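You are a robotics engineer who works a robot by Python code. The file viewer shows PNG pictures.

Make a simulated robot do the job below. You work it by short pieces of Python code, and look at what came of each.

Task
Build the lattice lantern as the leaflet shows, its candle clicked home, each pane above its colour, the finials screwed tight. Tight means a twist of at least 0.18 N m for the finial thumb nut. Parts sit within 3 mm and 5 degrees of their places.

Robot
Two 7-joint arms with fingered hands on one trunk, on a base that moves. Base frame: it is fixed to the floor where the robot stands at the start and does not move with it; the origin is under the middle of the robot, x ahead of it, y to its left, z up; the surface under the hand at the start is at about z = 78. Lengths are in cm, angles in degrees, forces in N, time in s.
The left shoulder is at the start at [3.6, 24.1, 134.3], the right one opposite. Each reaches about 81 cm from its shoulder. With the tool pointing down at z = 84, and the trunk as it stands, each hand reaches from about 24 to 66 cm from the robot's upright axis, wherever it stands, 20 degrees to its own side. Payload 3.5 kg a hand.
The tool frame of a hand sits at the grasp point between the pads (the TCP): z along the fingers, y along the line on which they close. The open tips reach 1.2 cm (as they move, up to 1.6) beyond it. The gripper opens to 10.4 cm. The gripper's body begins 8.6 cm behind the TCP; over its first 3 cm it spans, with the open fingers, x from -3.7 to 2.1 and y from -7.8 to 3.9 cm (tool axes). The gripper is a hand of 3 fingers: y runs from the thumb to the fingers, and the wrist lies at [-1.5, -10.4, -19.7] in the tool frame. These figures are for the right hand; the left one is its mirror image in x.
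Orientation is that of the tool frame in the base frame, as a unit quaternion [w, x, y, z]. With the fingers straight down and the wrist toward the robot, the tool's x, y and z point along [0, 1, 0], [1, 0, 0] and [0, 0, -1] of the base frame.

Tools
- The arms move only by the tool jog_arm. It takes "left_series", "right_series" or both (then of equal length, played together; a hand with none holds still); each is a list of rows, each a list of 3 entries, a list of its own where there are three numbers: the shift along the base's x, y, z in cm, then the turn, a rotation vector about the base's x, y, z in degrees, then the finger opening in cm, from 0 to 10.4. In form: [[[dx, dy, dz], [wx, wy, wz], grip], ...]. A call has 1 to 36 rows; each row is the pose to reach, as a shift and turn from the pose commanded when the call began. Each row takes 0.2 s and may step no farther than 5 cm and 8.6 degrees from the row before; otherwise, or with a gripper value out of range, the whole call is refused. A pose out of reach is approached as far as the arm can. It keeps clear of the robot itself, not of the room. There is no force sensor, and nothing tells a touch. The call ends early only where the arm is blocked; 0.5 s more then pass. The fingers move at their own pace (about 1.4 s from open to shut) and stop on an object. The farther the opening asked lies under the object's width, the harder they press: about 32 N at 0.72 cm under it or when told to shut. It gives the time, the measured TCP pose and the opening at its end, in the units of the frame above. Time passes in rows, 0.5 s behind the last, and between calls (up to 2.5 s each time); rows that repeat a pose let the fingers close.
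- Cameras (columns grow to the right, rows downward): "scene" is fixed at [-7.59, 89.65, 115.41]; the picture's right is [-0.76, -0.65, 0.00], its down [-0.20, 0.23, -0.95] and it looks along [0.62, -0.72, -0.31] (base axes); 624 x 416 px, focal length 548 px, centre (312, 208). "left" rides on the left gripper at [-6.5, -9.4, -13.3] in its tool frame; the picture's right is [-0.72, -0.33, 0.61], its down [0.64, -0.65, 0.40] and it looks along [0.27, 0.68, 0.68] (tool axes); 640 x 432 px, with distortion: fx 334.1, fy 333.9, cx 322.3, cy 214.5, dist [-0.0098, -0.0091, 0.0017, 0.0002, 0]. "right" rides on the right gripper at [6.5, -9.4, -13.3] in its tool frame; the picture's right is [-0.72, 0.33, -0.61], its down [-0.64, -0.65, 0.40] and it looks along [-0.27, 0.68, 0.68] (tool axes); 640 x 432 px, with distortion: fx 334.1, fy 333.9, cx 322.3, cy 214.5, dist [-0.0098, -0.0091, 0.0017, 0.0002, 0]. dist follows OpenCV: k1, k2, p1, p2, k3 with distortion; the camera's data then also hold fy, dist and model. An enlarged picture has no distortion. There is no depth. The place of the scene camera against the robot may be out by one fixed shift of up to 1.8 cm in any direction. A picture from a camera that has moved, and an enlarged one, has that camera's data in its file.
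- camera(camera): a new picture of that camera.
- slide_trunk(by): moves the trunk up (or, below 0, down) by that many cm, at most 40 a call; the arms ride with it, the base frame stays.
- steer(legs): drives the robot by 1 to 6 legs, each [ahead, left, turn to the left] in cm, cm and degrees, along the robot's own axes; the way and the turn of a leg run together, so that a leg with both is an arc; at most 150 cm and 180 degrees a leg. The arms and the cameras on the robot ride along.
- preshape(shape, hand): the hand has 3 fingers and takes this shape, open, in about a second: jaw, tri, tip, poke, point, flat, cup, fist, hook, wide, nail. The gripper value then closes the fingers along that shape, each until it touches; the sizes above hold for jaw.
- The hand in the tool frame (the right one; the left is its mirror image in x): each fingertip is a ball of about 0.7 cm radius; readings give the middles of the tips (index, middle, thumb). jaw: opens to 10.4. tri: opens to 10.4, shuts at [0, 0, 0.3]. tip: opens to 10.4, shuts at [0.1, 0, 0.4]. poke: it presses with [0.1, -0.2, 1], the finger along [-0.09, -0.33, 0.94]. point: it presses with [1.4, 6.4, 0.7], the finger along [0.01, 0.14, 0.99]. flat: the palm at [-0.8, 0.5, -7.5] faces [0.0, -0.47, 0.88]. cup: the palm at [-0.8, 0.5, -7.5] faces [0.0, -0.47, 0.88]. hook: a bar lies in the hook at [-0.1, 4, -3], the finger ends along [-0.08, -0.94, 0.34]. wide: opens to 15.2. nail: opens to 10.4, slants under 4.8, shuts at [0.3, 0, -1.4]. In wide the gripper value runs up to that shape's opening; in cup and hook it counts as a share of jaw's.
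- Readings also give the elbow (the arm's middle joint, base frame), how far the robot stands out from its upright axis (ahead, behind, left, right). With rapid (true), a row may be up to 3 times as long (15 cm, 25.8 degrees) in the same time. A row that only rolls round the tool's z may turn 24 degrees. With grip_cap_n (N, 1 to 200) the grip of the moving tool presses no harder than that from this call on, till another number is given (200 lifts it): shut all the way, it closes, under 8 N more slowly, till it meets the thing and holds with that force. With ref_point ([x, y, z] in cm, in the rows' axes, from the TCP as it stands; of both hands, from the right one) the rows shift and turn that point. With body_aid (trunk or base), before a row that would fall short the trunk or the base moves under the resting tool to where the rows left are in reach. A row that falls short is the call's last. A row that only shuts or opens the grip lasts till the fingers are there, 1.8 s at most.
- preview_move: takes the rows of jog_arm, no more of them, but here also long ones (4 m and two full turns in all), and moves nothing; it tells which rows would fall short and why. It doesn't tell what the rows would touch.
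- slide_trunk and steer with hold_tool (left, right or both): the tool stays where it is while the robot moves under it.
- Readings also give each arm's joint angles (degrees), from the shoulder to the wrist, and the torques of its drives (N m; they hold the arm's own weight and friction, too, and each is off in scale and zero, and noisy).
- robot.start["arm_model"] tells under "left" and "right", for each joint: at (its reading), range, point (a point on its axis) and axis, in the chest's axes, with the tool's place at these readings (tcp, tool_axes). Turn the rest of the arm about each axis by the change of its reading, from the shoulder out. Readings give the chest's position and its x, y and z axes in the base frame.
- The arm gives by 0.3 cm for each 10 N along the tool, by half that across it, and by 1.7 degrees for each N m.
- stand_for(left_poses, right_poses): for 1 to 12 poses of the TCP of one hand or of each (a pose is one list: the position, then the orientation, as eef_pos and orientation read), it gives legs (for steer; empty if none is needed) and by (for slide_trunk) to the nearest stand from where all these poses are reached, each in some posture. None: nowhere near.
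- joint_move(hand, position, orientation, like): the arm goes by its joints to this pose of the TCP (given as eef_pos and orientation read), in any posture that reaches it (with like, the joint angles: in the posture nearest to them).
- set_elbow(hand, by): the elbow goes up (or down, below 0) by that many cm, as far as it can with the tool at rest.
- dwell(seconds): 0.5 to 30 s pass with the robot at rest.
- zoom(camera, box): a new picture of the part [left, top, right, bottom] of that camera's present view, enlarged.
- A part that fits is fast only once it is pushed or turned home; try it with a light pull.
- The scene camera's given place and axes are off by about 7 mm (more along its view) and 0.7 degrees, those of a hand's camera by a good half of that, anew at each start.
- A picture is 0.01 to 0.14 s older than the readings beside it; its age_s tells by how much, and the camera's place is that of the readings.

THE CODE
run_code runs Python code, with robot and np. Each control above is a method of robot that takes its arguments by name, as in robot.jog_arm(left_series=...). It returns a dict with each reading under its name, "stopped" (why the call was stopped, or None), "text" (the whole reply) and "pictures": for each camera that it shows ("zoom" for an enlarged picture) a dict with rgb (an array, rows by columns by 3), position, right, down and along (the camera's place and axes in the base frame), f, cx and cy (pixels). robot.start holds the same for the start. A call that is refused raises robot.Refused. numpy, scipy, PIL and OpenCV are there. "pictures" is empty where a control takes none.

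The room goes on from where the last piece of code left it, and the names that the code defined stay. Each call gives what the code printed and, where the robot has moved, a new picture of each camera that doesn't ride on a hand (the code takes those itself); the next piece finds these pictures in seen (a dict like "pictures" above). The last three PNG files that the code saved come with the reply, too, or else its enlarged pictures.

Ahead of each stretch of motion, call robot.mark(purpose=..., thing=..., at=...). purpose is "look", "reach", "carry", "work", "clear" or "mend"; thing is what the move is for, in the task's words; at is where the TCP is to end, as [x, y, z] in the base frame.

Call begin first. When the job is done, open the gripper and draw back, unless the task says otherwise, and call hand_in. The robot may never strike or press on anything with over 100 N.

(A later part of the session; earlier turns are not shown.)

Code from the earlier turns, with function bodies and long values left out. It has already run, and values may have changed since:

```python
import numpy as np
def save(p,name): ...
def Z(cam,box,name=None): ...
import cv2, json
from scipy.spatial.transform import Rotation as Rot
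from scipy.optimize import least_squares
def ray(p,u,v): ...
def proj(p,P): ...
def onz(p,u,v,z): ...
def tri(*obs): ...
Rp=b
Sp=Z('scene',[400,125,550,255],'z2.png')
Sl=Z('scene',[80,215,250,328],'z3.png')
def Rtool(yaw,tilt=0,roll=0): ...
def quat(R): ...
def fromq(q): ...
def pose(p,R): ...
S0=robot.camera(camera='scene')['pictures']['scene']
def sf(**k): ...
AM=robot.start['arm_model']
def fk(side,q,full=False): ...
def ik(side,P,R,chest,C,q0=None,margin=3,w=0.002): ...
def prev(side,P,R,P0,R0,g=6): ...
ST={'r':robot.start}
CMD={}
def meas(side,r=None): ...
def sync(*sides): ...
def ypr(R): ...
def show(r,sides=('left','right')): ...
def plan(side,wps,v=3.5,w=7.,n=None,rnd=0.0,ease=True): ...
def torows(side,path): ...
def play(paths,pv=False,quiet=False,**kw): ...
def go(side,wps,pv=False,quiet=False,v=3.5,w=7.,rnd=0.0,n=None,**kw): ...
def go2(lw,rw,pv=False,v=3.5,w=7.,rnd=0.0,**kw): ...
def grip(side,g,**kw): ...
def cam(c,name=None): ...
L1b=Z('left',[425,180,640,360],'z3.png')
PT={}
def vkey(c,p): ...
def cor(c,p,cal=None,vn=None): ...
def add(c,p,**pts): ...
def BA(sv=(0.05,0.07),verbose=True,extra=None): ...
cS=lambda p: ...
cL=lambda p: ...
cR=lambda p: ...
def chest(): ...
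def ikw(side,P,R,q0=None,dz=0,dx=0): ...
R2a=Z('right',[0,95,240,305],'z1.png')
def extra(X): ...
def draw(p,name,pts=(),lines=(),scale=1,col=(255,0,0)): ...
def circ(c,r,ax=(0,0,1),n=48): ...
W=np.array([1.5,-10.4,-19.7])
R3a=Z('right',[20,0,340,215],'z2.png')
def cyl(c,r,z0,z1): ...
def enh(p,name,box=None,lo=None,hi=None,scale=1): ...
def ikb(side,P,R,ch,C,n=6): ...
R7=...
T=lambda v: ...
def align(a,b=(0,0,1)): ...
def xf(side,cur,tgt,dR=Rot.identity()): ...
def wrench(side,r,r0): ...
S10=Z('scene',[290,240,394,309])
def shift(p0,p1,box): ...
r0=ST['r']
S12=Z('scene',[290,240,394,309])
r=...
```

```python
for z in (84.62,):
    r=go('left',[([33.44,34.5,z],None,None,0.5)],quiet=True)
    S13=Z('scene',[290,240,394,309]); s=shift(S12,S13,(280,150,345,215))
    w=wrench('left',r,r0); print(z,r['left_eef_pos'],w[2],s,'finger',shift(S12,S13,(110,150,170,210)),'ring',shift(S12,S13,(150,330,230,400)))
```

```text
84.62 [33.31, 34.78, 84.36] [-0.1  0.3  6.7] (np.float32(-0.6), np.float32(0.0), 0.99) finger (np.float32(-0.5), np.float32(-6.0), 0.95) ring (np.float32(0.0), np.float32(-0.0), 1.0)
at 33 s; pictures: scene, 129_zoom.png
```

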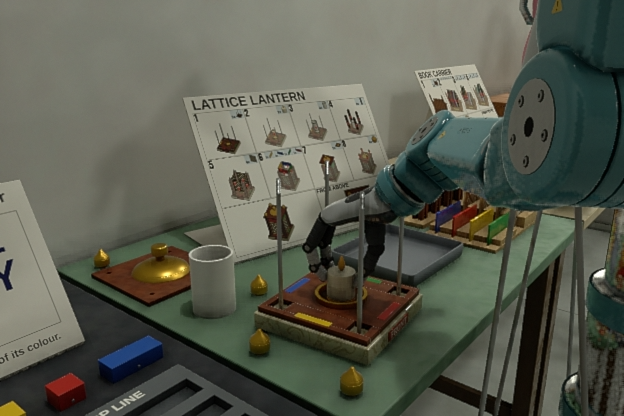

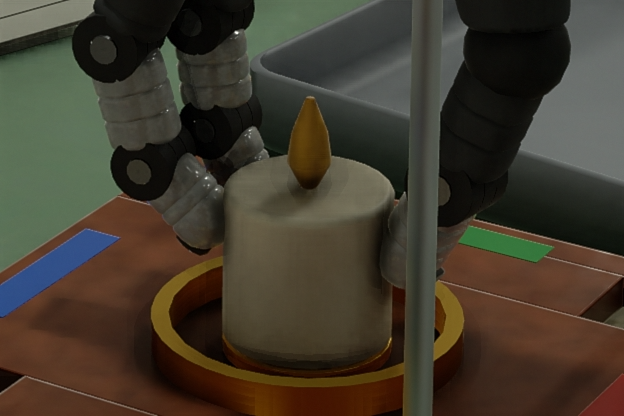

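```python
ch=tri((cS(Sl),482,141),(cL(L1b),167,90),(cR(R3a),577,226),(cR(R2a),468,237)); print(ch); chim=ch[0]
robot.mark(purpose='clear',thing='candle',at=[33.4,34.6,101])
P,R=CMD['left']
r=play({'left':[(P+[0,0,-0.25],R,5.0),(P+[0,0,-0.25],R,5.2)]},quiet=True)
r=grip('left',5.2,quiet=True) if r['left_width']<4.6 else r
print(r['left_width'])
robot.mark(purpose='reach',thing='chimney',at=[chim[0],chim[1],chim[2]-1.4])
Rh=Rtool(10,0); g=chim+Rh.apply([-0.13,0,0])
wps=[([33.4,34.6,92],R,5.4,2.5),([33.6,34.8,102],Rtool(14,6),6.5,3.5),([44,40,103],Rtool(11,2),8.2,4),([g[0],g[1],96],Rh,8.2,3.5),([g[0],g[1],chim[2]+2.5],Rh,8.2,2.5)]
r=go('left',wps,pv=True,rnd=0.8)
if 'every row' in r['text']:
    r=go('left',wps,rnd=0.8)
    L14=cam('left'); S14=Z('scene',[160,200,284,330]); S14b=Z('scene',[290,240,394,309],'z3.png')
    draw(cL(L14),'z1.png',lines=cyl(chim,3,78.1,chim[2])); draw(cS(S14),'z2.png',lines=cyl(chim,3,78.1,chim[2]))
    print(shift(S12,S14b,(280,150,345,215)))
```

```text
(array([48.71, 44.34, 86.34]), [0.08, 0.04, 0.12, 0.11])
5.1
16 rows; every row is in reach
left fingertips at the last pose, as now bent (base frame): [[52.0, 44.3, 88.4], [51.7, 45.9, 88.4], [45.2, 43.7, 88.6]]
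t 37.9 stopped: None
left P [48.38 44.26 88.98] ypr [ 9.98 -0.18 -0.15] w 8.21 | cmd [48.74 44.21 88.84] [10. -0.  0.] 
   q [14.3, 15.9, -25.4, 85.1, -2.1, -59.9, 38.7] elbow [12.13, 53.85, 111.44] 
   tq [8.21, 1.61, 2.75, 4.39, -0.27, 0.54, 0.03] tips [[-0.6, 4.75, 0.36], [1.09, 4.78, 0.38], [0.0, -4.97, 0.27]]
chest [0.96, 22.88, 139.27] pitch 1.5 base [-0.08, 23.02, 0.0]
(np.float32(-0.6), np.float32(-0.2), 0.91)
at 38 s; pictures: scene, z3.png, z1.png, z2.png
```

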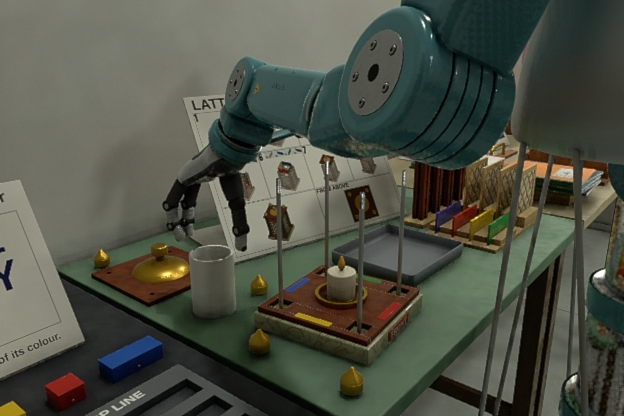

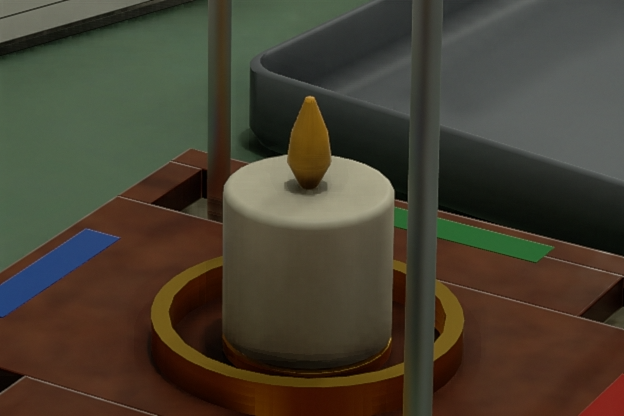

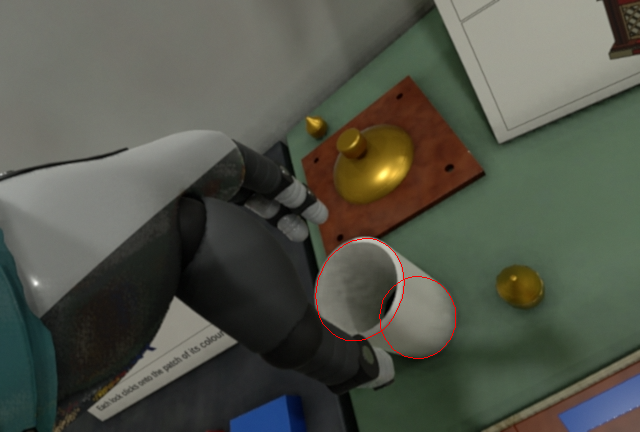

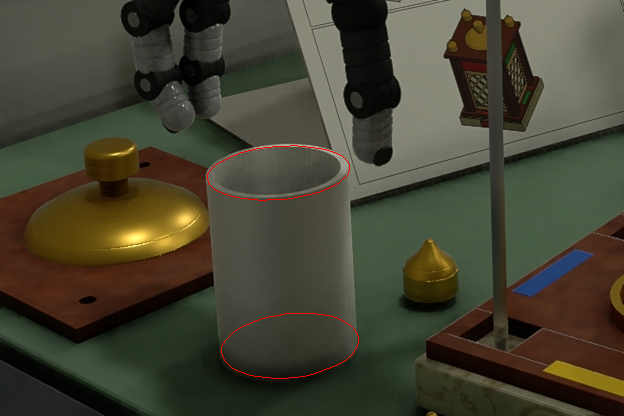

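```python
P,R=CMD['left']
r=go('left',[([P[0]+0.3,P[1],85.0],None,None,1.6)],quiet=True)
print(r['left_eef_pos'])
r=grip('left',4.8,grip_cap_n=15)
S15=Z('scene',[160,200,284,330]); draw(cS(S15),'z2.png',lines=cyl(chim,3,78.1,chim[2])); L15=cam('left','z1.png')
```

```text
[48.97, 44.23, 84.96]
t 40.6 stopped: None
left P [48.97 44.24 84.95] ypr [ 9.98 -0.1  -0.24] w 5.04 | cmd [49.04 44.21 85.  ] [10. -0.  0.] 
   q [15.6, 13.6, -25.9, 74.7, -4.3, -51.7, 39.8] elbow [12.68, 52.57, 111.2] 
   tq [9.31, 1.01, 2.38, 4.43, -0.23, 0.41, 0.03] tips [[-0.6, 3.15, 0.34], [1.13, 3.21, 0.44], [0.11, -3.42, 0.23]]
chest [0.95, 22.88, 139.28] pitch 1.5 base [-0.08, 23.02, 0.0]
at 41 s; pictures: scene, z2.png, z1.png
```

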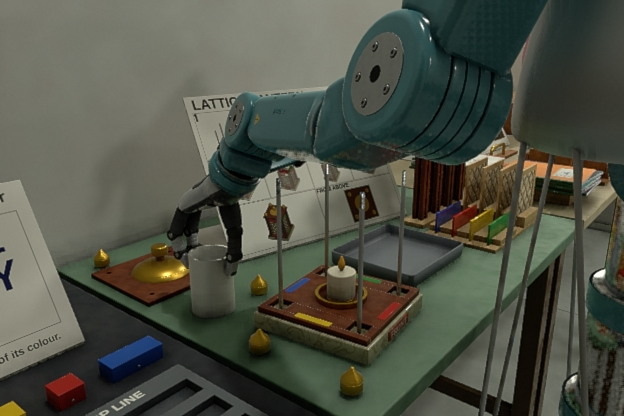

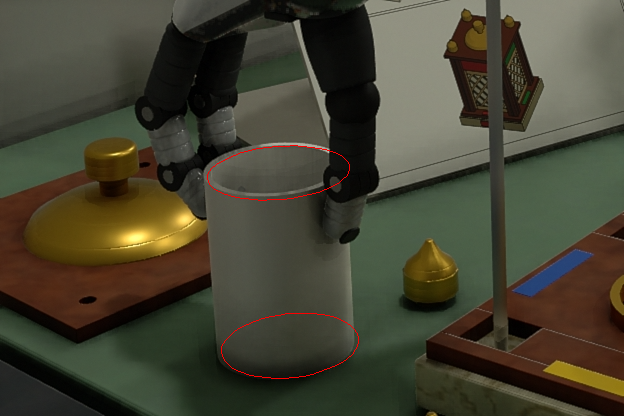

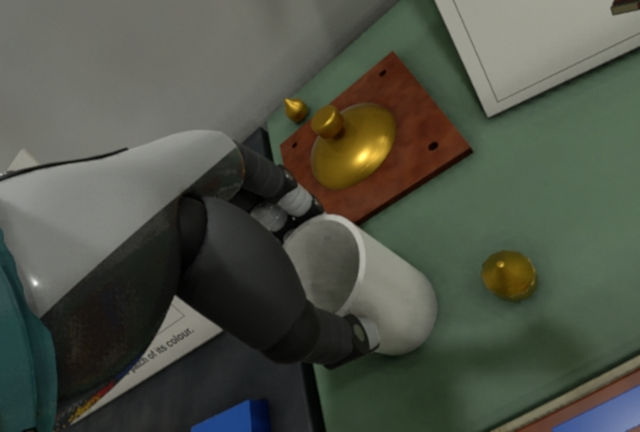

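```python
robot.mark(purpose='carry',thing='chimney',at=[33.4,35,88.1])
Rh=CMD['left'][1]
wps=[([49,44.2,93],Rh,None,2.8),([47.5,40.5,102],Rh,None,3.5),([42,36.5,103],Rh,None,3.5),([33.45,34.9,101.5],Rh,None,3.5),([33.45,34.9,92.5],Rh,None,2.2)]
r=go('left',wps,pv=True,rnd=0.6)
if 'every row' in r['text']:
    wps[-1]=([33.45,34.9,94.6],Rh,None,2.2)
    r=go('left',wps,rnd=0.6)
    S16=Z('scene',[270,190,420,310],'z1.png'); R16=Z('right',[35,160,165,280],'z2.png'); L16=cam('left','z3.png')
```

```text
16 rows; every row is in reach
left fingertips at the last pose, as now bent (base frame): [[36.6, 34.9, 92.1], [36.3, 36.6, 92.1], [30.0, 34.4, 92.2]]
t 44.2 stopped: None
left P [33.46 35.11 94.58] ypr [ 9.98 -0.1  -0.24] w 5.03 | cmd [33.45 34.9  94.6 ] [10. -0.  0.] 
   q [-3.4, 16.3, -39.3, 119.7, -19.4, -82.2, 51.8] elbow [2.83, 53.81, 109.9] 
   tq [3.64, -0.8, 1.31, 4.48, -0.55, 0.54, 0.07] tips [[-0.6, 3.15, 0.34], [1.13, 3.21, 0.44], [0.07, -3.44, 0.32]]
chest [0.94, 22.87, 139.26] pitch 1.5 base [-0.08, 23.02, 0.0]
at 44 s; pictures: scene, z1.png, z2.png, z3.png
```

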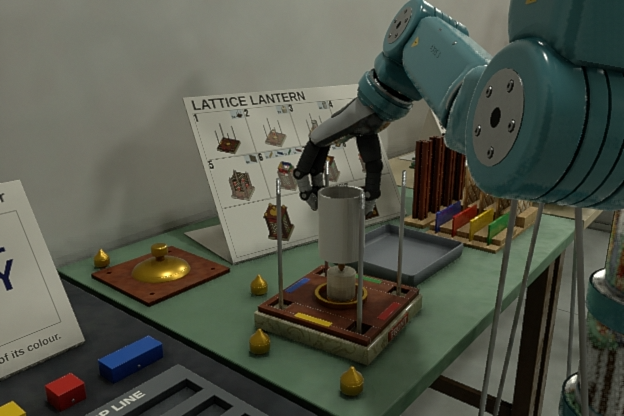

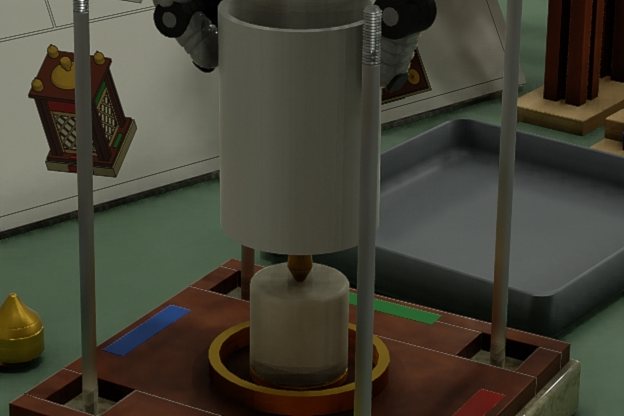

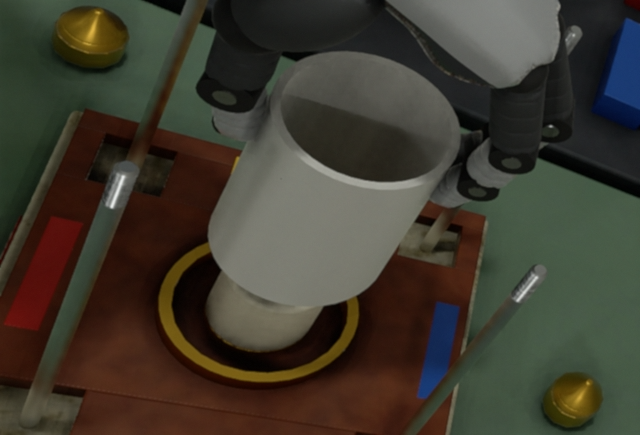

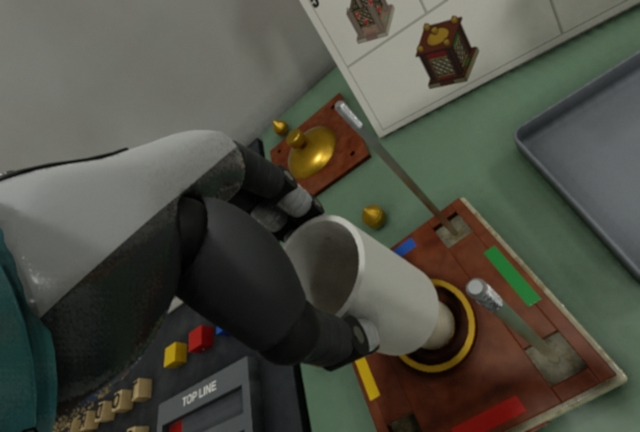

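```python
from scipy.ndimage import map_coordinates, gaussian_filter
def edgefit(views,model,x0,sig,ks=(8,4,2),thr=1.5,verbose=True):
    """model(x,p)-> list of Nx3 polylines (edges visible in view p)."""
    ims=[gaussian_filter(np.asarray(p['rgb']).astype(float),(0.8,0.8,0)) for p in views]
    x=np.array(x0,float); x0=np.array(x0,float); sig=np.array(sig,float)
    for k in ks:
        M=[]
        for p,im in zip(views,ims):
            Ls=model(x,p); uv=np.vstack([proj(p,L) for L in Ls]); tg=np.vstack([np.gradient(proj(p,L),axis=0) for L in Ls])
            n=np.c_[-tg[:,1],tg[:,0]]; n/=np.linalg.norm(n,axis=1)[:,None]+1e-9
            s=np.arange(-k-1,k+1.01,0.25); pts=uv[:,None]+s[None,:,None]*n[:,None]
            t=np.c_[n[:,1],-n[:,0]]
            prof=np.mean([np.stack([map_coordinates(im[...,c],[pts[...,1]+o*t[:,1:2],pts[...,0]+o*t[:,0:1]],order=1,mode='nearest') for c in range(3)],-1) for o in (-2,-1,0,1,2)],0)
            g=np.linalg.norm(prof[:,4:]-prof[:,:-4],axis=-1); ss=s[2:-2]
            gw=g*np.exp(-0.5*(ss/(1.2*k))**2); j=gw.argmax(1)
            H,Wd=im.shape[:2]
            ok=(g[np.arange(len(j)),j]>thr)&(j>0)&(j<len(ss)-1)&(uv[:,0]>2)&(uv[:,0]<Wd-3)&(uv[:,1]>2)&(uv[:,1]<H-3)
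            M.append((uv+ss[j][:,None]*n,n,ok))
        def f(x):
            res=[(x-x0)/sig]
            for p,(m,n,ok) in zip(views,M):
                uv=np.vstack([proj(p,L) for L in model(x,p)]); res.append((((uv-m)*n).sum(1))[ok])
            return np.concatenate(res)
        s=least_squares(f,x,loss='cauchy',f_scale=1.0,x_scale=sig); x=s.x
    if verbose: print('fit',x,'n',[int(m[2].sum()) for m in M],'med res',np.median(np.abs(s.fun[len(x):])).round(2),'inl',np.mean(np.abs(s.fun[len(x):])<1.2).round(2))
    return x
def seg(a,b,n=14): return np.linspace(a,b,n)
def cyl_edges(b,ax,r,h,p,top=True,lo=0.05,hi=0.95):
    ax=np.asarray(ax,float)/np.linalg.norm(ax); v=np.asarray(p['position'])-b; v=v-ax*(v@ax); d=np.linalg.norm(v); v/=d; w=np.cross(ax,v)
    a=np.arccos(r/d); e=lambda t:r*(np.outer(np.cos(t),v)+np.outer(np.sin(t),w))
    Ls=[seg(b+e([s*a])[0]+lo*h*ax,b+e([s*a])[0]+hi*h*ax) for s in (1,-1)]
    Ls.append(b+e(np.linspace(-a,a,20)))
    if top: Ls.append(b+h*ax+e(np.linspace(a,2*np.pi-a,20)))
    return Ls
mch=lambda x,p:cyl_edges(x[:3],[x[3],x[4],1],3.0,8.3,p)
V=[cS(S16),cR(R16)]
x=edgefit(V,mch,[33.4,35.2,87.7,0,0],[1,1,1,.1,.1])
for nm,p in zip(('z1.png','z2.png','z3.png'),V+[cL(L16)]): draw(p,nm,lines=mch(x,p)+[circ(PT['disc']+[0,0,0.45],3.15)])
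```

```text
fit [33.33 35.15 87.55 -0.    0.05] n [50, 67] med res 0.47 inl 0.87
at 44 s; pictures: z1.png, z2.png, z3.png
```

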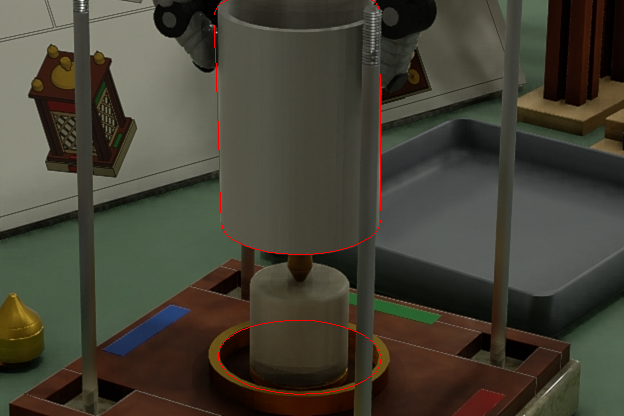

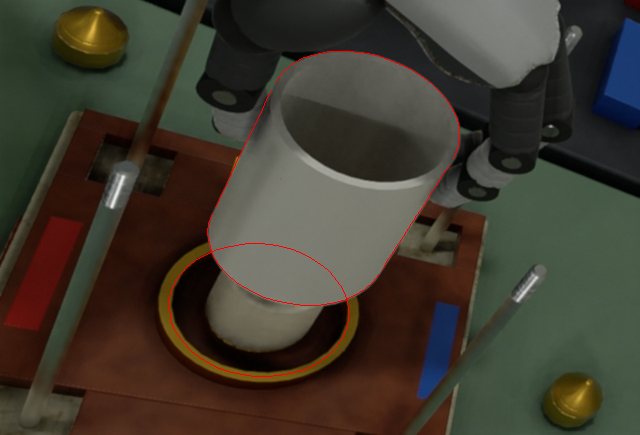

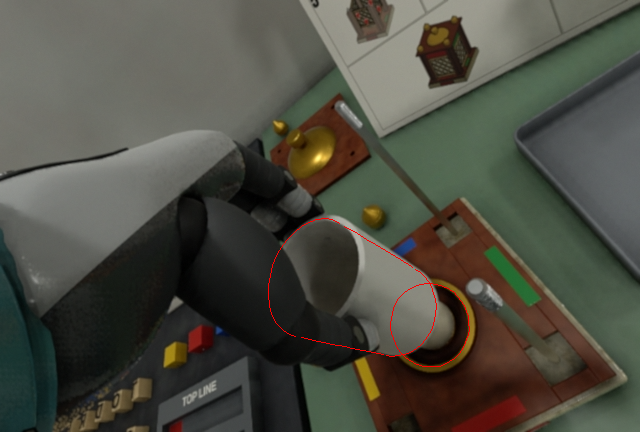

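```python
S16b=Z('scene',[270,170,420,290]); L16b=Z('left',[270,200,490,380])
V=[cS(S16b),cR(R16),cL(L16b)]
def mch(x,p):
    Ls=cyl_edges(x[:3],[x[3],x[4],1],x[5],x[6],p,hi=0.65)
    if p is V[2]: Ls=[Ls[0] if proj(p,Ls[0])[0,1]<proj(p,Ls[1])[0,1] else Ls[1],Ls[2]]
    return Ls
x=edgefit(V,mch,[33.35,35.15,87.55,0,0.02,2.97,8.4],[1,1,1,.1,.1,.1,.3],ks=(6,4,2))
for nm,p in zip(('z1.png','z2.png','z3.png'),V): draw(p,nm,lines=mch(x,p)+[circ(PT['disc']+[0,0,0.45],3.1)])
```

```text
fit [33.33 35.03 87.53 -0.    0.06  3.    8.42] n [59, 67, 26] med res 0.53 inl 0.77
at 44 s; pictures: z1.png, z2.png, z3.png
```

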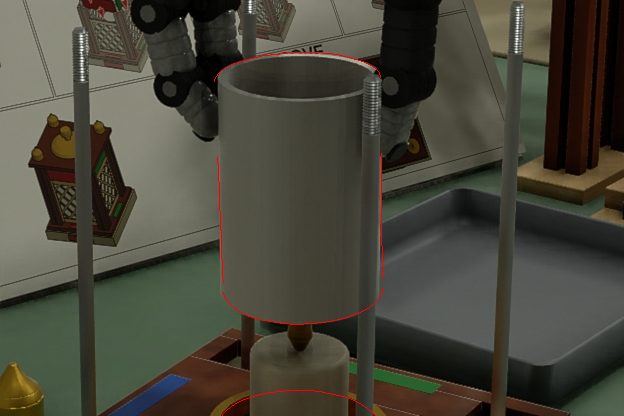

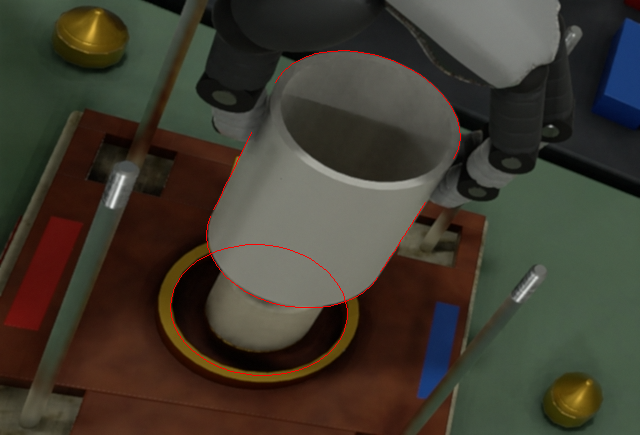

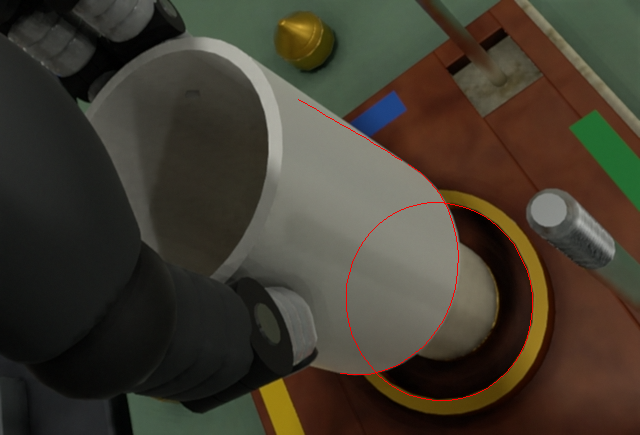

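```python
CTR=(PT['A']+PT['B']+PT['C']+PT['D'])/4; ZB=np.mean([PT[n][2] for n in ('b1','b2','g1','g3','y1','y3')]); ZT=CTR[2]
e=(PT['B']-PT['D'])+(PT['A']-PT['C']); e2=(PT['A']-PT['B'])+(PT['C']-PT['D'])
YAW=(np.degrees(np.arctan2(e[1],e[0]))+np.degrees(np.arctan2(e2[1],e2[0]))-90)/2; HS=(np.linalg.norm(e)+np.linalg.norm(e2))/8
RZ=lambda a:Rot.from_euler('z',a,degrees=True)
def LW(x,y,z): return np.array([CTR[0],CTR[1],0])+RZ(YAW).apply([x,y,z])
def WL(P): return RZ(-YAW).apply(np.asarray(P)-[CTR[0],CTR[1],0])
print(CTR,ZB,YAW,HS); print({n:WL(PT[n]).round(2).tolist() for n in PT if n[0] in 'bgy' and n!='bc'})
def rect(c,u,v,n=8,sh=0.9):
    c,u,v=map(np.asarray,(c,u,v)); return [seg(c+s*u-sh*v,c+s*u+sh*v,n) for s in (1,-1)]+[seg(c+s*v-sh*u,c+s*v+sh*u,n) for s in (1,-1)]
def rod_edges(P,p,z0,z1,r=0.3,n=12):
    v=np.asarray(p['position'])-P; w=np.array([-v[1],v[0],0]); w/=np.linalg.norm(w)
    return [seg([*(P+s*r*w)[:2],z0],[*(P+s*r*w)[:2],z1],n) for s in (1,-1)]
RODS={'A':LW(HS,HS,ZT),'B':LW(HS,-HS,ZT),'C':LW(-HS,HS,ZT),'D':LW(-HS,-HS,ZT)}
def static(p,z0=83):
    Ls=[]
    for k in range(4):
        Rk_=RZ(YAW+90*k); Ls+=rect(LW(0,0,ZB)+Rk_.apply([7.08,0,0]),Rk_.apply([0.475,0,0]),Rk_.apply([0,2.5,0]),6,0.8)
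    for P in RODS.values(): Ls+=rod_edges(P,p,z0,96.3)
    return Ls
def regview(p,model=static,sig=(0.1,0.12),ks=(6,3,2)):
    c=np.asarray(p['position'])
    def m(x,pp): 
        Rr=Rot.from_rotvec(np.radians(x[3:])); return [Rr.apply(L-c)+c+x[:3] for L in model(p)]
    x=edgefit([p],m,np.zeros(6),[sig[0]]*3+[sig[1]]*3,ks=ks,thr=2.5)
    Ri=Rot.from_rotvec(np.radians(x[3:])).inv(); q=dict(p)
    q.update(position=c-Ri.apply(x[:3]),right=Ri.apply(p['right']),down=Ri.apply(p['down']),along=Ri.apply(p['along'])); return q
V=[cS(S16b),regview(cR(R16)),regview(cL(L16b))]
def mch(x,p):
    Ls=cyl_edges(x[:3],[x[3],x[4],1],x[5],x[6],p,hi=0.65)
    if p is V[2]:
        T_=circ(x[:3]+x[6]*np.array([x[3],x[4],1]),x[5],[x[3],x[4],1]); uv=proj(p,T_); T_=T_[(uv[:,1]<100)]
        Ls=[seg(*cyl_edges(x[:3],[x[3],x[4],1],x[5],x[6],p)[k][[0,-1]]) for k in (0,1)]+[Ls[2]]
    return Ls
x=edgefit(V,mch,[33.35,35.15,87.55,0,0.02,2.97,8.4],[1,1,1,.1,.1,.1,.3],ks=(8,4,2))
for nm,p in zip(('z1.png','z2.png','z3.png'),V): draw(p,nm,lines=mch(x,p)+static(p))
```

```text
[33.39 35.08 98.17] 81.16302607807602 8.221632617216088 5.784844780592207
{'b1': [7.51, -2.49, 81.16], 'b2': [6.63, -2.51, 81.16], 'b3': [7.52, 2.52, 81.17], 'b4': [6.59, 2.49, 81.16], 'g1': [2.48, -7.53, 81.16], 'g2': [2.49, -6.57, 81.16], 'g3': [-2.51, -7.52, 81.16], 'g4': [-2.49, -6.58, 81.17], 'y1': [2.51, 6.6, 81.17], 'y2': [2.54, 7.61, 81.18], 'y3': [-2.5, 6.6, 81.16], 'y4': [-2.5, 7.52, 81.17]}
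fit [-0.12 -0.07  0.06  0.09  0.01 -0.08] n [122] med res 0.31 inl 0.96
fit [ 0.01 -0.04 -0.09  0.06  0.01 -0.14] n [44] med res 0.47 inl 0.95
fit [33.38 35.14 87.47  0.    0.02  3.01  8.47] n [66, 67, 39] med res 0.29 inl 0.9
at 44 s; pictures: z1.png, z2.png, z3.png
```

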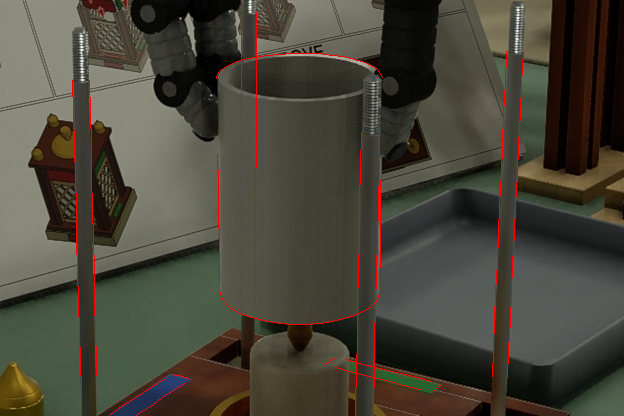

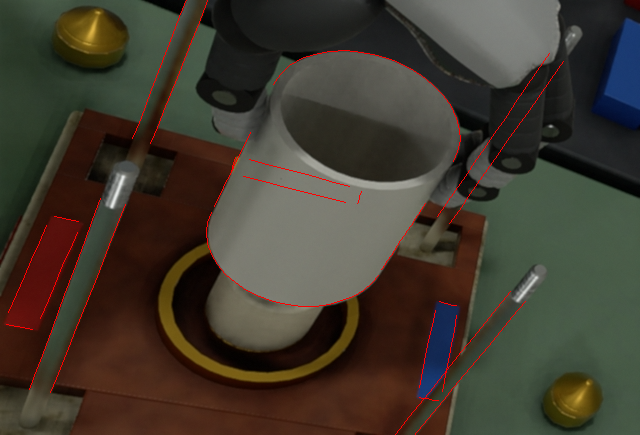

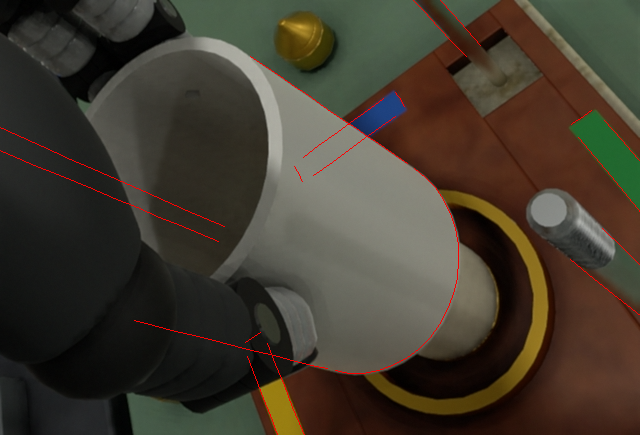

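```python
Pn,Rn=xf('left',x[:3],[CTR[0],CTR[1],82.2],align([x[3],x[4],1]))
r=go('left',[(Pn,Rn,None,1.5)])
S17=Z('scene',[290,230,394,320]); R17=Z('right',[35,170,150,280]); L17=Z('left',[270,200,490,380])
V=[cS(S17),regview(cR(R17)),regview(cL(L17))]
mch2=lambda x,p:cyl_edges(x[:3],[x[3],x[4],1],3.0,8.5,p,hi=0.65,top=p is not V[2])
x=edgefit(V,mch2,[CTR[0],CTR[1],82.2,0,0],[1,1,1,.1,.1],ks=(8,4,2))
for nm,p in zip(('z1.png','z2.png','z3.png'),V): draw(p,nm,lines=mch2(x,p))
```

```text
t 45.7 stopped: None
left P [33.15 34.71 89.12] ypr [9.98 0.32 0.87] w 5.03 | cmd [33.45 34.69 89.33] [10.    0.25  1.13] 
   q [-4.8, 15.1, -40.6, 109.0, -23.7, -72.7, 56.3] elbow [2.06, 53.03, 109.4] 
   tq [3.87, -0.97, 1.36, 4.82, -0.43, 0.33, -0.03] tips [[-0.6, 3.15, 0.34], [1.13, 3.21, 0.44], [0.07, -3.44, 0.32]]
chest [0.94, 22.88, 139.26] pitch 1.5 base [-0.08, 23.02, 0.0]
fit [-0.14 -0.04  0.06  0.06  0.   -0.13] n [128] med res 0.44 inl 0.93
fit [ 0.01 -0.05  0.05  0.06  0.03  0.02] n [50] med res 0.48 inl 0.88
fit [33.18 34.97 82.02 -0.   -0.  ] n [49, 64, 40] med res 0.25 inl 0.97
at 46 s; pictures: scene, z1.png, z2.png, z3.png
```

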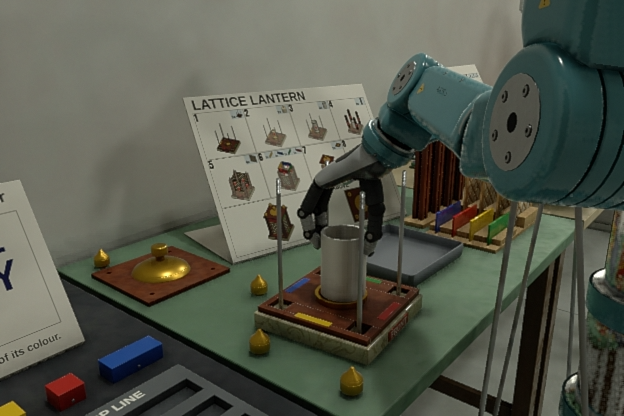

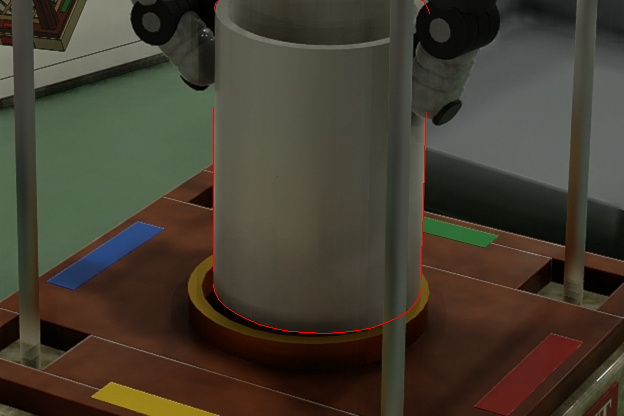

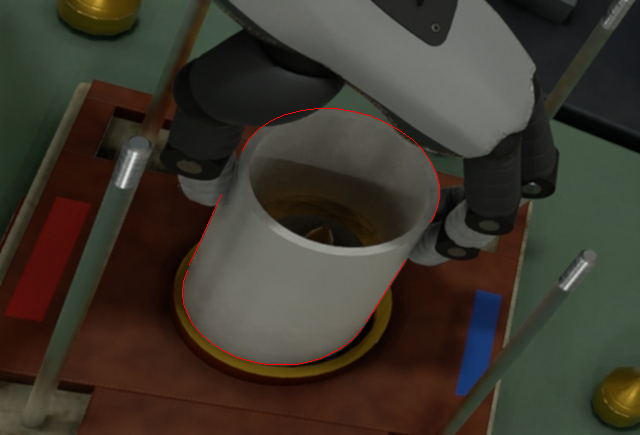

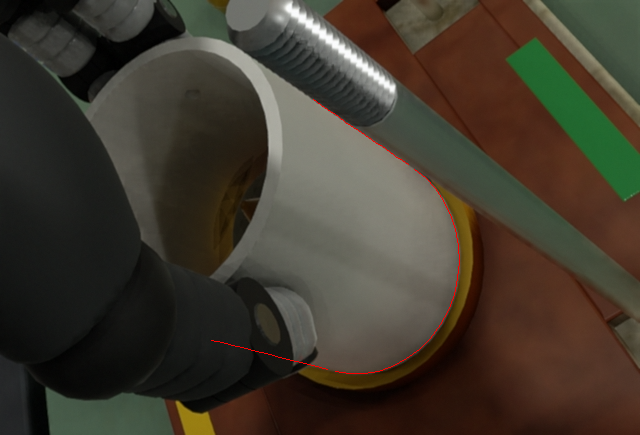

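```python
r0=ST['r']; P,R=CMD['left']; d=np.array([CTR[0]-x[0],CTR[1]-x[1],0])
r=play({'left':[(P+d,R,4.8),(P+d+[0,0,-0.25],R,4.8),(P+d+[0,0,-0.6],R,4.8),(P+d+[0,0,-0.92],R,4.8)]})
print(wrench('left',r,r0))
S17=Z('scene',[290,230,394,320]); R17=Z('right',[35,170,150,280]); L17=Z('left',[270,200,490,380])
V=[cS(S17),regview(cR(R17)),regview(cL(L17))]
x=edgefit(V,mch2,[CTR[0],CTR[1],81.2,0,0],[1,1,1,.1,.1],ks=(8,4,2))
for nm,p in zip(('z1.png','z2.png'),V): draw(p,nm,lines=mch2(x,p)[3:])
```

```text
t 46.8 stopped: None
left P [33.45 34.99 88.37] ypr [9.98 0.32 0.87] w 5.04 | cmd [33.66 34.8  88.41] [10.    0.25  1.13] 
   q [-4.4, 15.1, -40.3, 107.0, -23.5, -71.1, 56.6] elbow [2.13, 52.57, 109.53] 
   tq [3.85, -1.11, 1.09, 4.54, -0.56, 0.43, 0.07] tips [[-0.6, 3.15, 0.34], [1.13, 3.21, 0.44], [-0.03, -3.43, 0.35]]
chest [0.95, 22.88, 139.26] pitch 1.5 base [-0.08, 23.02, 0.0]
(array([ 0.3, -1.3, -1.7]), array([ 0.27, -0.35,  0.18]), array([ 0.7, -0.6, -1.3]))
fit [-0.11 -0.08  0.07  0.09  0.01 -0.07] n [125] med res 0.31 inl 0.92
fit [-0.05  0.02 -0.02 -0.47  0.05 -0.02] n [38] med res 0.66 inl 0.87
fit [33.57 35.13 81.28 -0.01 -0.  ] n [58, 57, 40] med res 0.56 inl 0.84
at 47 s; pictures: scene, z1.png, z2.png
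```

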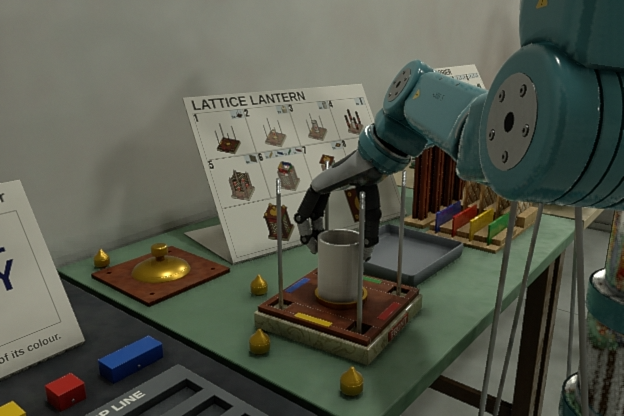

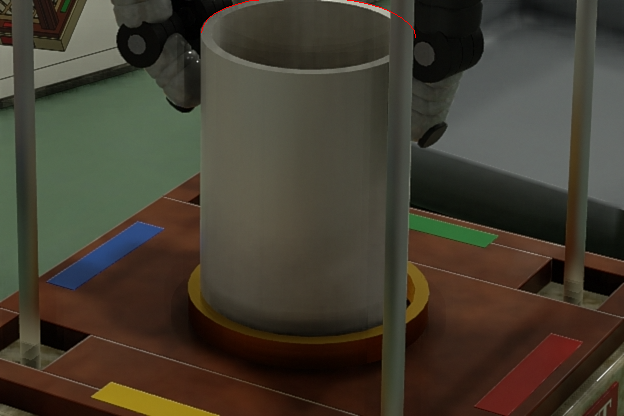

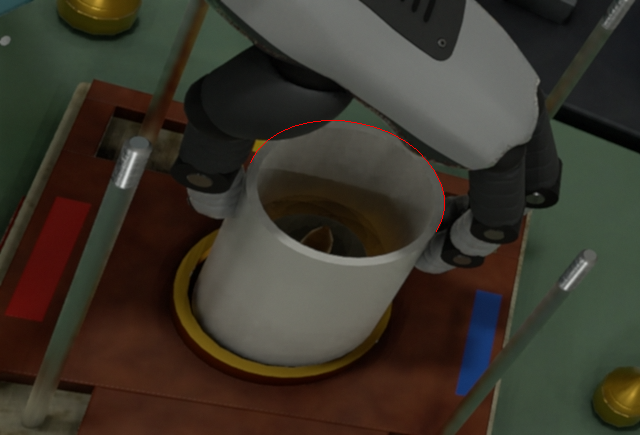

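```python
P,R=CMD['left']
r=play({'left':[(P+[-0.12,-0.03,-0.15],R,4.8)]},quiet=True); print(wrench('left',r,r0),r['left_eef_pos'])
robot.mark(purpose='clear',thing='chimney',at=[33.5,34.8,102])
r=grip('left',7.4)
Pr,Rr=CMD['right']
for nm,P,R in [('A98 hi',[38.3,41.6,114.5],Rtool(98)),('A98 lo',[38.3,41.6,94.5],Rtool(98)),('front hi',[27.7,34.2,110],Rtool(8)),('back hi',[39.1,35.9,110],Rtool(8)),('back lo',[39.1,35.9,91],Rtool(8))]:
    print(nm,prev('right',P,R,Pr,Rr)['text'].split('\n')[0])
for P,y,t in [([48,55,103],-80,10),([48,55,106],-90,15),([52,55,106],-90,20),([50,56,106],-70,15)]:
    q,e,el=ikw('left',P,Rtool(y,t)); Wp=np.array(P)+Rtool(y,t).apply(W); cp=np.array(P)+Rtool(y,t).apply([-6.5,-9.4,-13.3])
    Rm=Rtool(y,t); pc=dict(L16); pc.update(position=cp,right=Rm.apply([-0.72,-0.33,0.61]),down=Rm.apply([0.64,-0.65,0.40]),along=Rm.apply([0.27,0.68,0.68]))
    print(P,y,t,q,e,el,'scene px',proj(cS(S0),[el,Wp,P]).round(0).tolist(),'rods in left cam',proj(pc,list(RODS.values())).round(0).tolist())
```

```text
(array([-2.6, -0.1, -2.3]), array([-0.05, -0.34,  0.03]), array([-2.1, -0.2, -1.8])) [33.6, 34.96, 88.32]
t 48.7 stopped: None
left P [33.48 35.03 88.21] ypr [9.98 0.23 0.79] w 7.46 | cmd [33.54 34.77 88.26] [10.    0.25  1.13] 
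   q [-4.6, 15.1, -40.3, 106.8, -23.7, -70.7, 56.9] elbow [1.84, 53.07, 109.19] 
   tq [3.82, -0.62, 1.34, 4.72, -0.46, 0.35, 0.02] tips [[-0.55, 4.39, 0.45], [1.13, 4.36, 0.38], [-0.04, -4.47, 0.29]]
chest [0.95, 22.88, 139.26] pitch 1.5 base [-0.08, 23.02, 0.0]
A98 hi every row is in reach
A98 lo every row is in reach
front hi right hand would fall short: row 1 (row 1: the arm would meet the robot's body; short by 5.2 cm and 11.0 degrees; the last pose is in reach with the trunk moved by -10.0 cm; with body_aid the robot looks for a place from which the rows are in reach)
back hi every row is in reach
back lo right hand would fall short: row 1 (row 1: the arm would meet the other arm; short by 6.1 cm and 9.0 degrees; the last pose is in reach with the trunk moved by -5.0 cm; with body_aid the robot looks for a place from which the rows are in reach)
[48, 55, 103] -80 10 [  36.   26.    4.   62.   67. -101.  -86.] 0.0 [ 20.5  60.4 118.5] scene px [[265.0, -20.0], [-29.0, -33.0], [132.0, 147.0]] rods in left cam [[447.0, 106.0], [393.0, 68.0], [584.0, -12.0], [487.0, -21.0]]
[48, 55, 106] -90 15 [  44.   25.    6.   52.   66. -111.  -96.] 0.0 [ 23.5  60.  121.1] scene px [[238.0, -58.0], [-62.0, -55.0], [130.0, 120.0]] rods in left cam [[441.0, 151.0], [386.0, 125.0], [541.0, 51.0], [458.0, 50.0]]
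[52, 55, 106] -90 20 [  66.   23.   16.   12.   46. -104. -115.] 0.67 [ 28.8  59.6 129.8] scene px [[185.0, -186.0], [-92.0, -34.0], [111.0, 117.0]] rods in left cam [[490.0, 131.0], [425.0, 115.0], [595.0, 29.0], [500.0, 40.0]]
[50, 56, 106] -70 15 [ 36.  26.   9.  64.  69. -98. -79.] 0.0 [ 20.3  60.8 118.6] scene px [[263.0, -23.0], [-57.0, -60.0], [112.0, 119.0]] rods in left cam [[532.0, 114.0], [476.0, 66.0], [708.0, -1.0], [596.0, -24.0]]
at 49 s; pictures: scene
```

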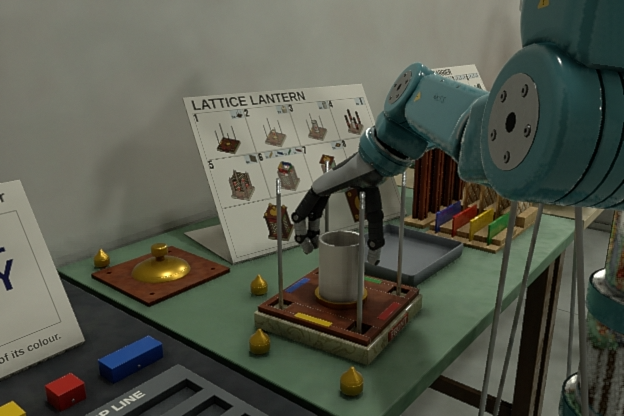

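```python
def vcam(side,P,Rm):
    s=-1 if side=='left' else 1
    pc={k:v for k,v in (L16 if side=='left' else R7).items() if k!='rgb'}
    pc.update(position=np.array(P)+Rm.apply([s*6.5,-9.4,-13.3]),right=Rm.apply([-0.72,s*0.33,-s*0.61]),down=Rm.apply([-s*0.64,-0.65,0.40]),along=Rm.apply([-s*0.27,0.68,0.68])); return pc
tg=np.array([P+[0,0,dz] for P in RODS.values() for dz in (-12,0,6)])
res=[]
for X in (40,44,48,52):
  for Y in (56,60,64):
    for Zz in (104,110):
      for y in (-70,-85,-100):
        for t in (15,25,35):
            pc=vcam('left',[X,Y,Zz],Rtool(y,t)); uv=proj(pc,tg)
            m=min((uv[:,0]-345).min(),(630-uv[:,0]).min(),(uv[:,1]-10).min(),(420-uv[:,1]).min())
            if m>0:
                q,e,el=ikw('left',[X,Y,Zz],Rtool(y,t)); rg=np.array(AM['left']['range']); mg=np.minimum(q-rg[:,0],rg[:,1]-q).min()
                if e<0.01 and mg>6: res.append((round(m),X,Y,Zz,y,t,mg,el.tolist(),pc['position'].round(0).tolist()))
for r_ in sorted(res,reverse=True)[:15]: print(r_)
```

```text
(39, 44, 60, 110, -85, 25, np.float64(28.0), [17.3, 71.8, 129.5], [36.0, 74.0, 118.0])
(34, 40, 60, 110, -85, 35, np.float64(26.0), [13.9, 73.0, 128.3], [32.0, 75.0, 116.0])
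(24, 40, 56, 110, -70, 15, np.float64(12.0), [11.7, 63.1, 115.2], [30.0, 66.0, 120.0])
(18, 40, 56, 110, -85, 25, np.float64(40.0), [12.7, 74.1, 129.9], [32.0, 70.0, 118.0])
(16, 40, 60, 110, -85, 25, np.float64(33.0), [13.0, 74.0, 130.0], [32.0, 74.0, 118.0])
(14, 44, 56, 110, -85, 25, np.float64(36.0), [16.6, 72.1, 129.2], [36.0, 70.0, 118.0])
(12, 40, 60, 110, -70, 15, np.float64(8.0), [12.5, 64.1, 116.1], [30.0, 70.0, 120.0])
(10, 44, 56, 104, -85, 25, np.float64(36.0), [17.9, 70.3, 127.0], [36.0, 70.0, 112.0])
(10, 40, 56, 104, -85, 35, np.float64(33.0), [14.6, 71.3, 125.6], [32.0, 71.0, 110.0])
(9, 40, 56, 110, -85, 35, np.float64(34.0), [13.1, 73.3, 128.1], [32.0, 71.0, 116.0])
(8, 40, 64, 104, -70, 35, np.float64(35.0), [11.6, 73.0, 126.4], [29.0, 76.0, 110.0])
(6, 40, 56, 104, -70, 25, np.float64(60.0), [9.8, 74.6, 128.9], [29.0, 67.0, 112.0])
(3, 40, 56, 110, -100, 35, np.float64(16.0), [18.5, 70.3, 127.8], [36.0, 72.0, 116.0])
at 49 s; pictures: none, as the robot has not moved
```

```python
Sp2=Z('scene',[440,150,550,255],'z1.png')
c=cS(Sp)
for nm,(u,v) in {'lat4 near bottom':(433,327),'pane4 near bottom':(355,387),'pane1 near bottom':(188,347)}.items():
    print(nm,onz(c,u,v,78.9))
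B=onz(c,433,327,78.9); o,d=ray(c,446,155); t=np.linalg.lstsq(d[:2,None],(B-o)[:2],rcond=None)[0][0]; print('lat top',o+t*d, 'far top',onz(c,508,124,(o+t*d)[2]))
B=onz(c,355,387,78.9); o,d=ray(c,358,318); t=np.linalg.lstsq(d[:2,None],(B-o)[:2],rcond=None)[0][0]; print('pane top',o+t*d,'far top',onz(c,426,275,(o+t*d)[2]))
for sh in ([0,0,0],[-3,0,0],[-3,4,0],[0,4,0],[-3,4,-4],[-5,5,-4]):
    sh=np.array(sh)
    print(sh,[(nm,prev('right',np.array(P)-sh,R,Pr,Rr)['text'].split('\n')[0][-150:-100] if 'short' in prev('right',np.array(P)-sh,R,Pr,Rr)['text'] else 'ok') for nm,P,R in [('front hi',[27.7,34.2,108],Rtool(8)),('A98 lo',[38.3,41.6,94.5],Rtool(98)),('pane',[28.5,-5.5,82],Rtool(0)),('lat',[28.5,-17,89],Rtool(0))]])
```

```text
lat4 near bottom [ 28.74 -13.1   78.9 ]
pane4 near bottom [28.25 -0.77 78.9 ]
pane1 near bottom [38.41 -0.54 78.9 ]
lat top [ 29.06 -12.98  89.6 ] far top [ 29.09 -23.22  89.6 ]
pane top [28.43 -0.69 82.93] far top [ 28.53 -10.43  82.93]
[0 0 0] [('front hi', ' 12.0 degrees; the last pose is in reach with the '), ('A98 lo', 'ok'), ('pane', 'ok'), ('lat', 'ok')]
[-3  0  0] [('front hi', 'nd 5.0 degrees; the last pose is in reach with the'), ('A98 lo', 'd 0.0 degrees; the last pose is in reach with the '), ('pane', 'ok'), ('lat', 'ok')]
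[-3  4  0] [('front hi', 'nd 1.0 degrees; the last pose is in reach with the'), ('A98 lo', 'ok'), ('pane', 'ok'), ('lat', 'ok')]
[0 4 0] [('front hi', ' 12.0 degrees; the last pose is in reach with the '), ('A98 lo', 'ok'), ('pane', 'ok'), ('lat', 'ok')]
[-3  4 -4] [('front hi', 'ok'), ('A98 lo', 'ok'), ('pane', 'ok'), ('lat', 'ok')]
[-5  5 -4] [('front hi', 'ok'), ('A98 lo', 'ok'), ('pane', 'ok'), ('lat', 'ok')]
at 49 s; pictures: scene, z1.png
```

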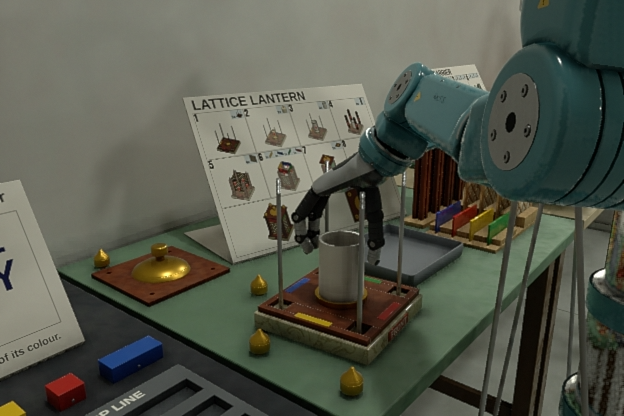

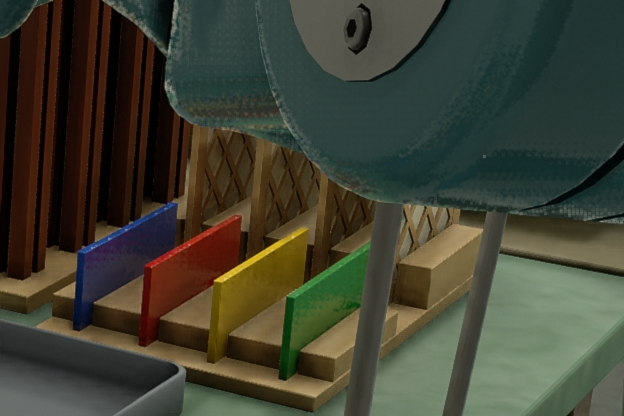

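```python
c=cR(Rp); zt=PT['p1'][2]
pc_=[onz(c,u,v,zt) for u,v in [(292,221),(375,264),(312,372),(220,326)]]; print(np.array(pc_),[np.linalg.norm(pc_[i]-pc_[(i+1)%4]).round(2) for i in range(4)])
bo=[onz(c,u,v,zt) for u,v in [(298,273),(323,286),(303,315),(279,302)]]; print([np.linalg.norm(bo[i]-bo[(i+1)%4]).round(2) for i in range(4)])
print('strip',np.linalg.norm(onz(c,292,221,zt)-onz(c,323,237,zt)),'groove',np.linalg.norm(onz(c,323,237,zt)-onz(c,344,249,zt)))
c=cR(R3a); so=[onz(c,u,v,ZB) for u,v in [(105,207),(174,236),(162,272),(89,245)]]; print('socket',[WL(s_).round(2) for s_ in so])
robot.mark(purpose='reach',thing='post 1',at=[45.5,-6.15,93.3])
P,R=CMD['left']
lw=[([33.5,34.8,96],None,None,3),([34,35.5,103],Rtool(5,3),None,3.5),([43,57,109],Rtool(-85,25),5.0,4)]
rw=[([45.5,-6.15,106],Rtool(0,0),5.0,3),([45.5,-6.15,99],Rtool(0,0),5.0,2.5)]
r=go2(lw,rw,pv=True,rnd=0.8)
if 'every row' in r['text']:
    r=go2(lw,rw,rnd=0.8)
    L18=cam('left','l.png'); R18=cam('right','r.png')
```

```text
[[46.64 -5.22 94.78]
 [46.76 -7.53 94.78]
 [44.31 -7.64 94.78]
 [44.23 -5.28 94.78]] [np.float64(2.31), np.float64(2.45), np.float64(2.36), np.float64(2.41)]
[np.float64(0.68), np.float64(0.68), np.float64(0.65), np.float64(0.67)]
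strip 0.8456697432136439 groove 0.598512905627748
socket [array([-7.07, -4.6 , 81.16]), array([-4.55, -4.61, 81.16]), array([-4.52, -6.98, 81.16]), array([-7.02, -7.04, 81.16])]
19 rows; every row is in reach
left fingertips at the last pose, as now bent (base frame): [[42.7, 52.9, 110.5], [44.4, 53.0, 110.5], [42.6, 61.0, 106.8]]
right fingertips at the last pose, as now bent (base frame): [[51.3, -5.6, 98.7], [51.4, -7.3, 98.6], [39.6, -6.2, 98.8]]
t 53.0 stopped: None
left P [ 42.91  57.07 109.13] ypr [-85.36  25.22   0.25] w 4.95 | cmd [ 43.  57. 109.] [-85.  25.   0.] 
   q [33.4, 52.3, -23.2, 66.5, 117.8, -90.4, -90.7] elbow [15.4, 69.94, 124.13] 
   tq [9.76, 8.15, 4.89, 2.45, 0.8, 0.0, 0.09] tips [[-0.59, 3.19, 0.34], [1.08, 3.13, 0.4], [-0.01, -3.2, 0.32]]
right P [45.44 -6.26 99.06] ypr [0.32 0.   0.32] w 4.97 | cmd [45.5  -6.15 99.  ] [ 0. -0.  0.] 
   q [24.6, 53.4, -44.8, 108.1, 26.8, -59.4, 48.4] elbow [12.41, -24.33, 121.88] 
   tq [11.32, 5.44, 4.57, 2.56, -0.24, 0.51, 0.17] tips [[0.61, 3.17, 0.4], [-1.12, 3.17, 0.27], [0.01, -3.19, 0.22]]
chest [0.93, 22.89, 139.33] pitch 1.5 base [-0.08, 23.02, 0.0]
at 53 s; pictures: scene, l.png, r.png
```

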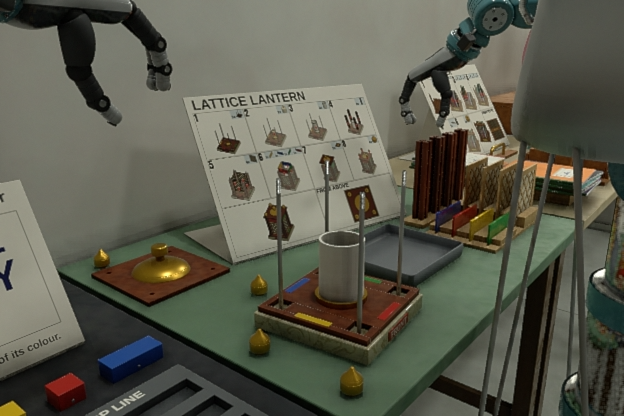

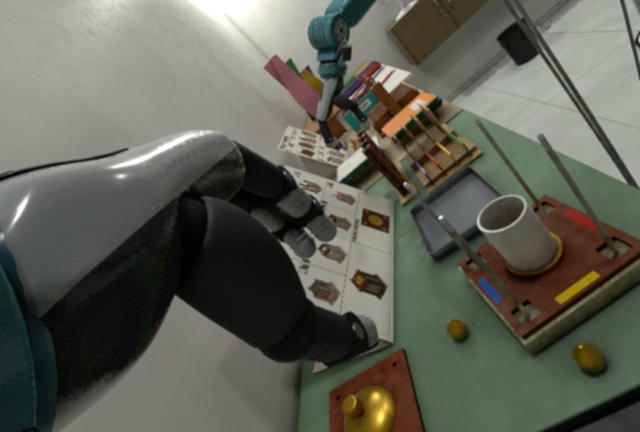

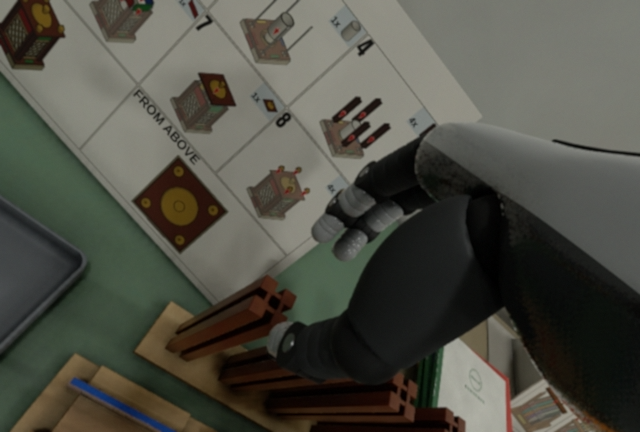

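```python
R18a=Z('right',[130,260,480,432],'z1.png')
L18a=Z('left',[340,100,490,215],'z2.png')
S18=Z('scene',[395,90,499,170],'z3.png')
```

```text
at 53 s; pictures: z1.png, z2.png, z3.png
```

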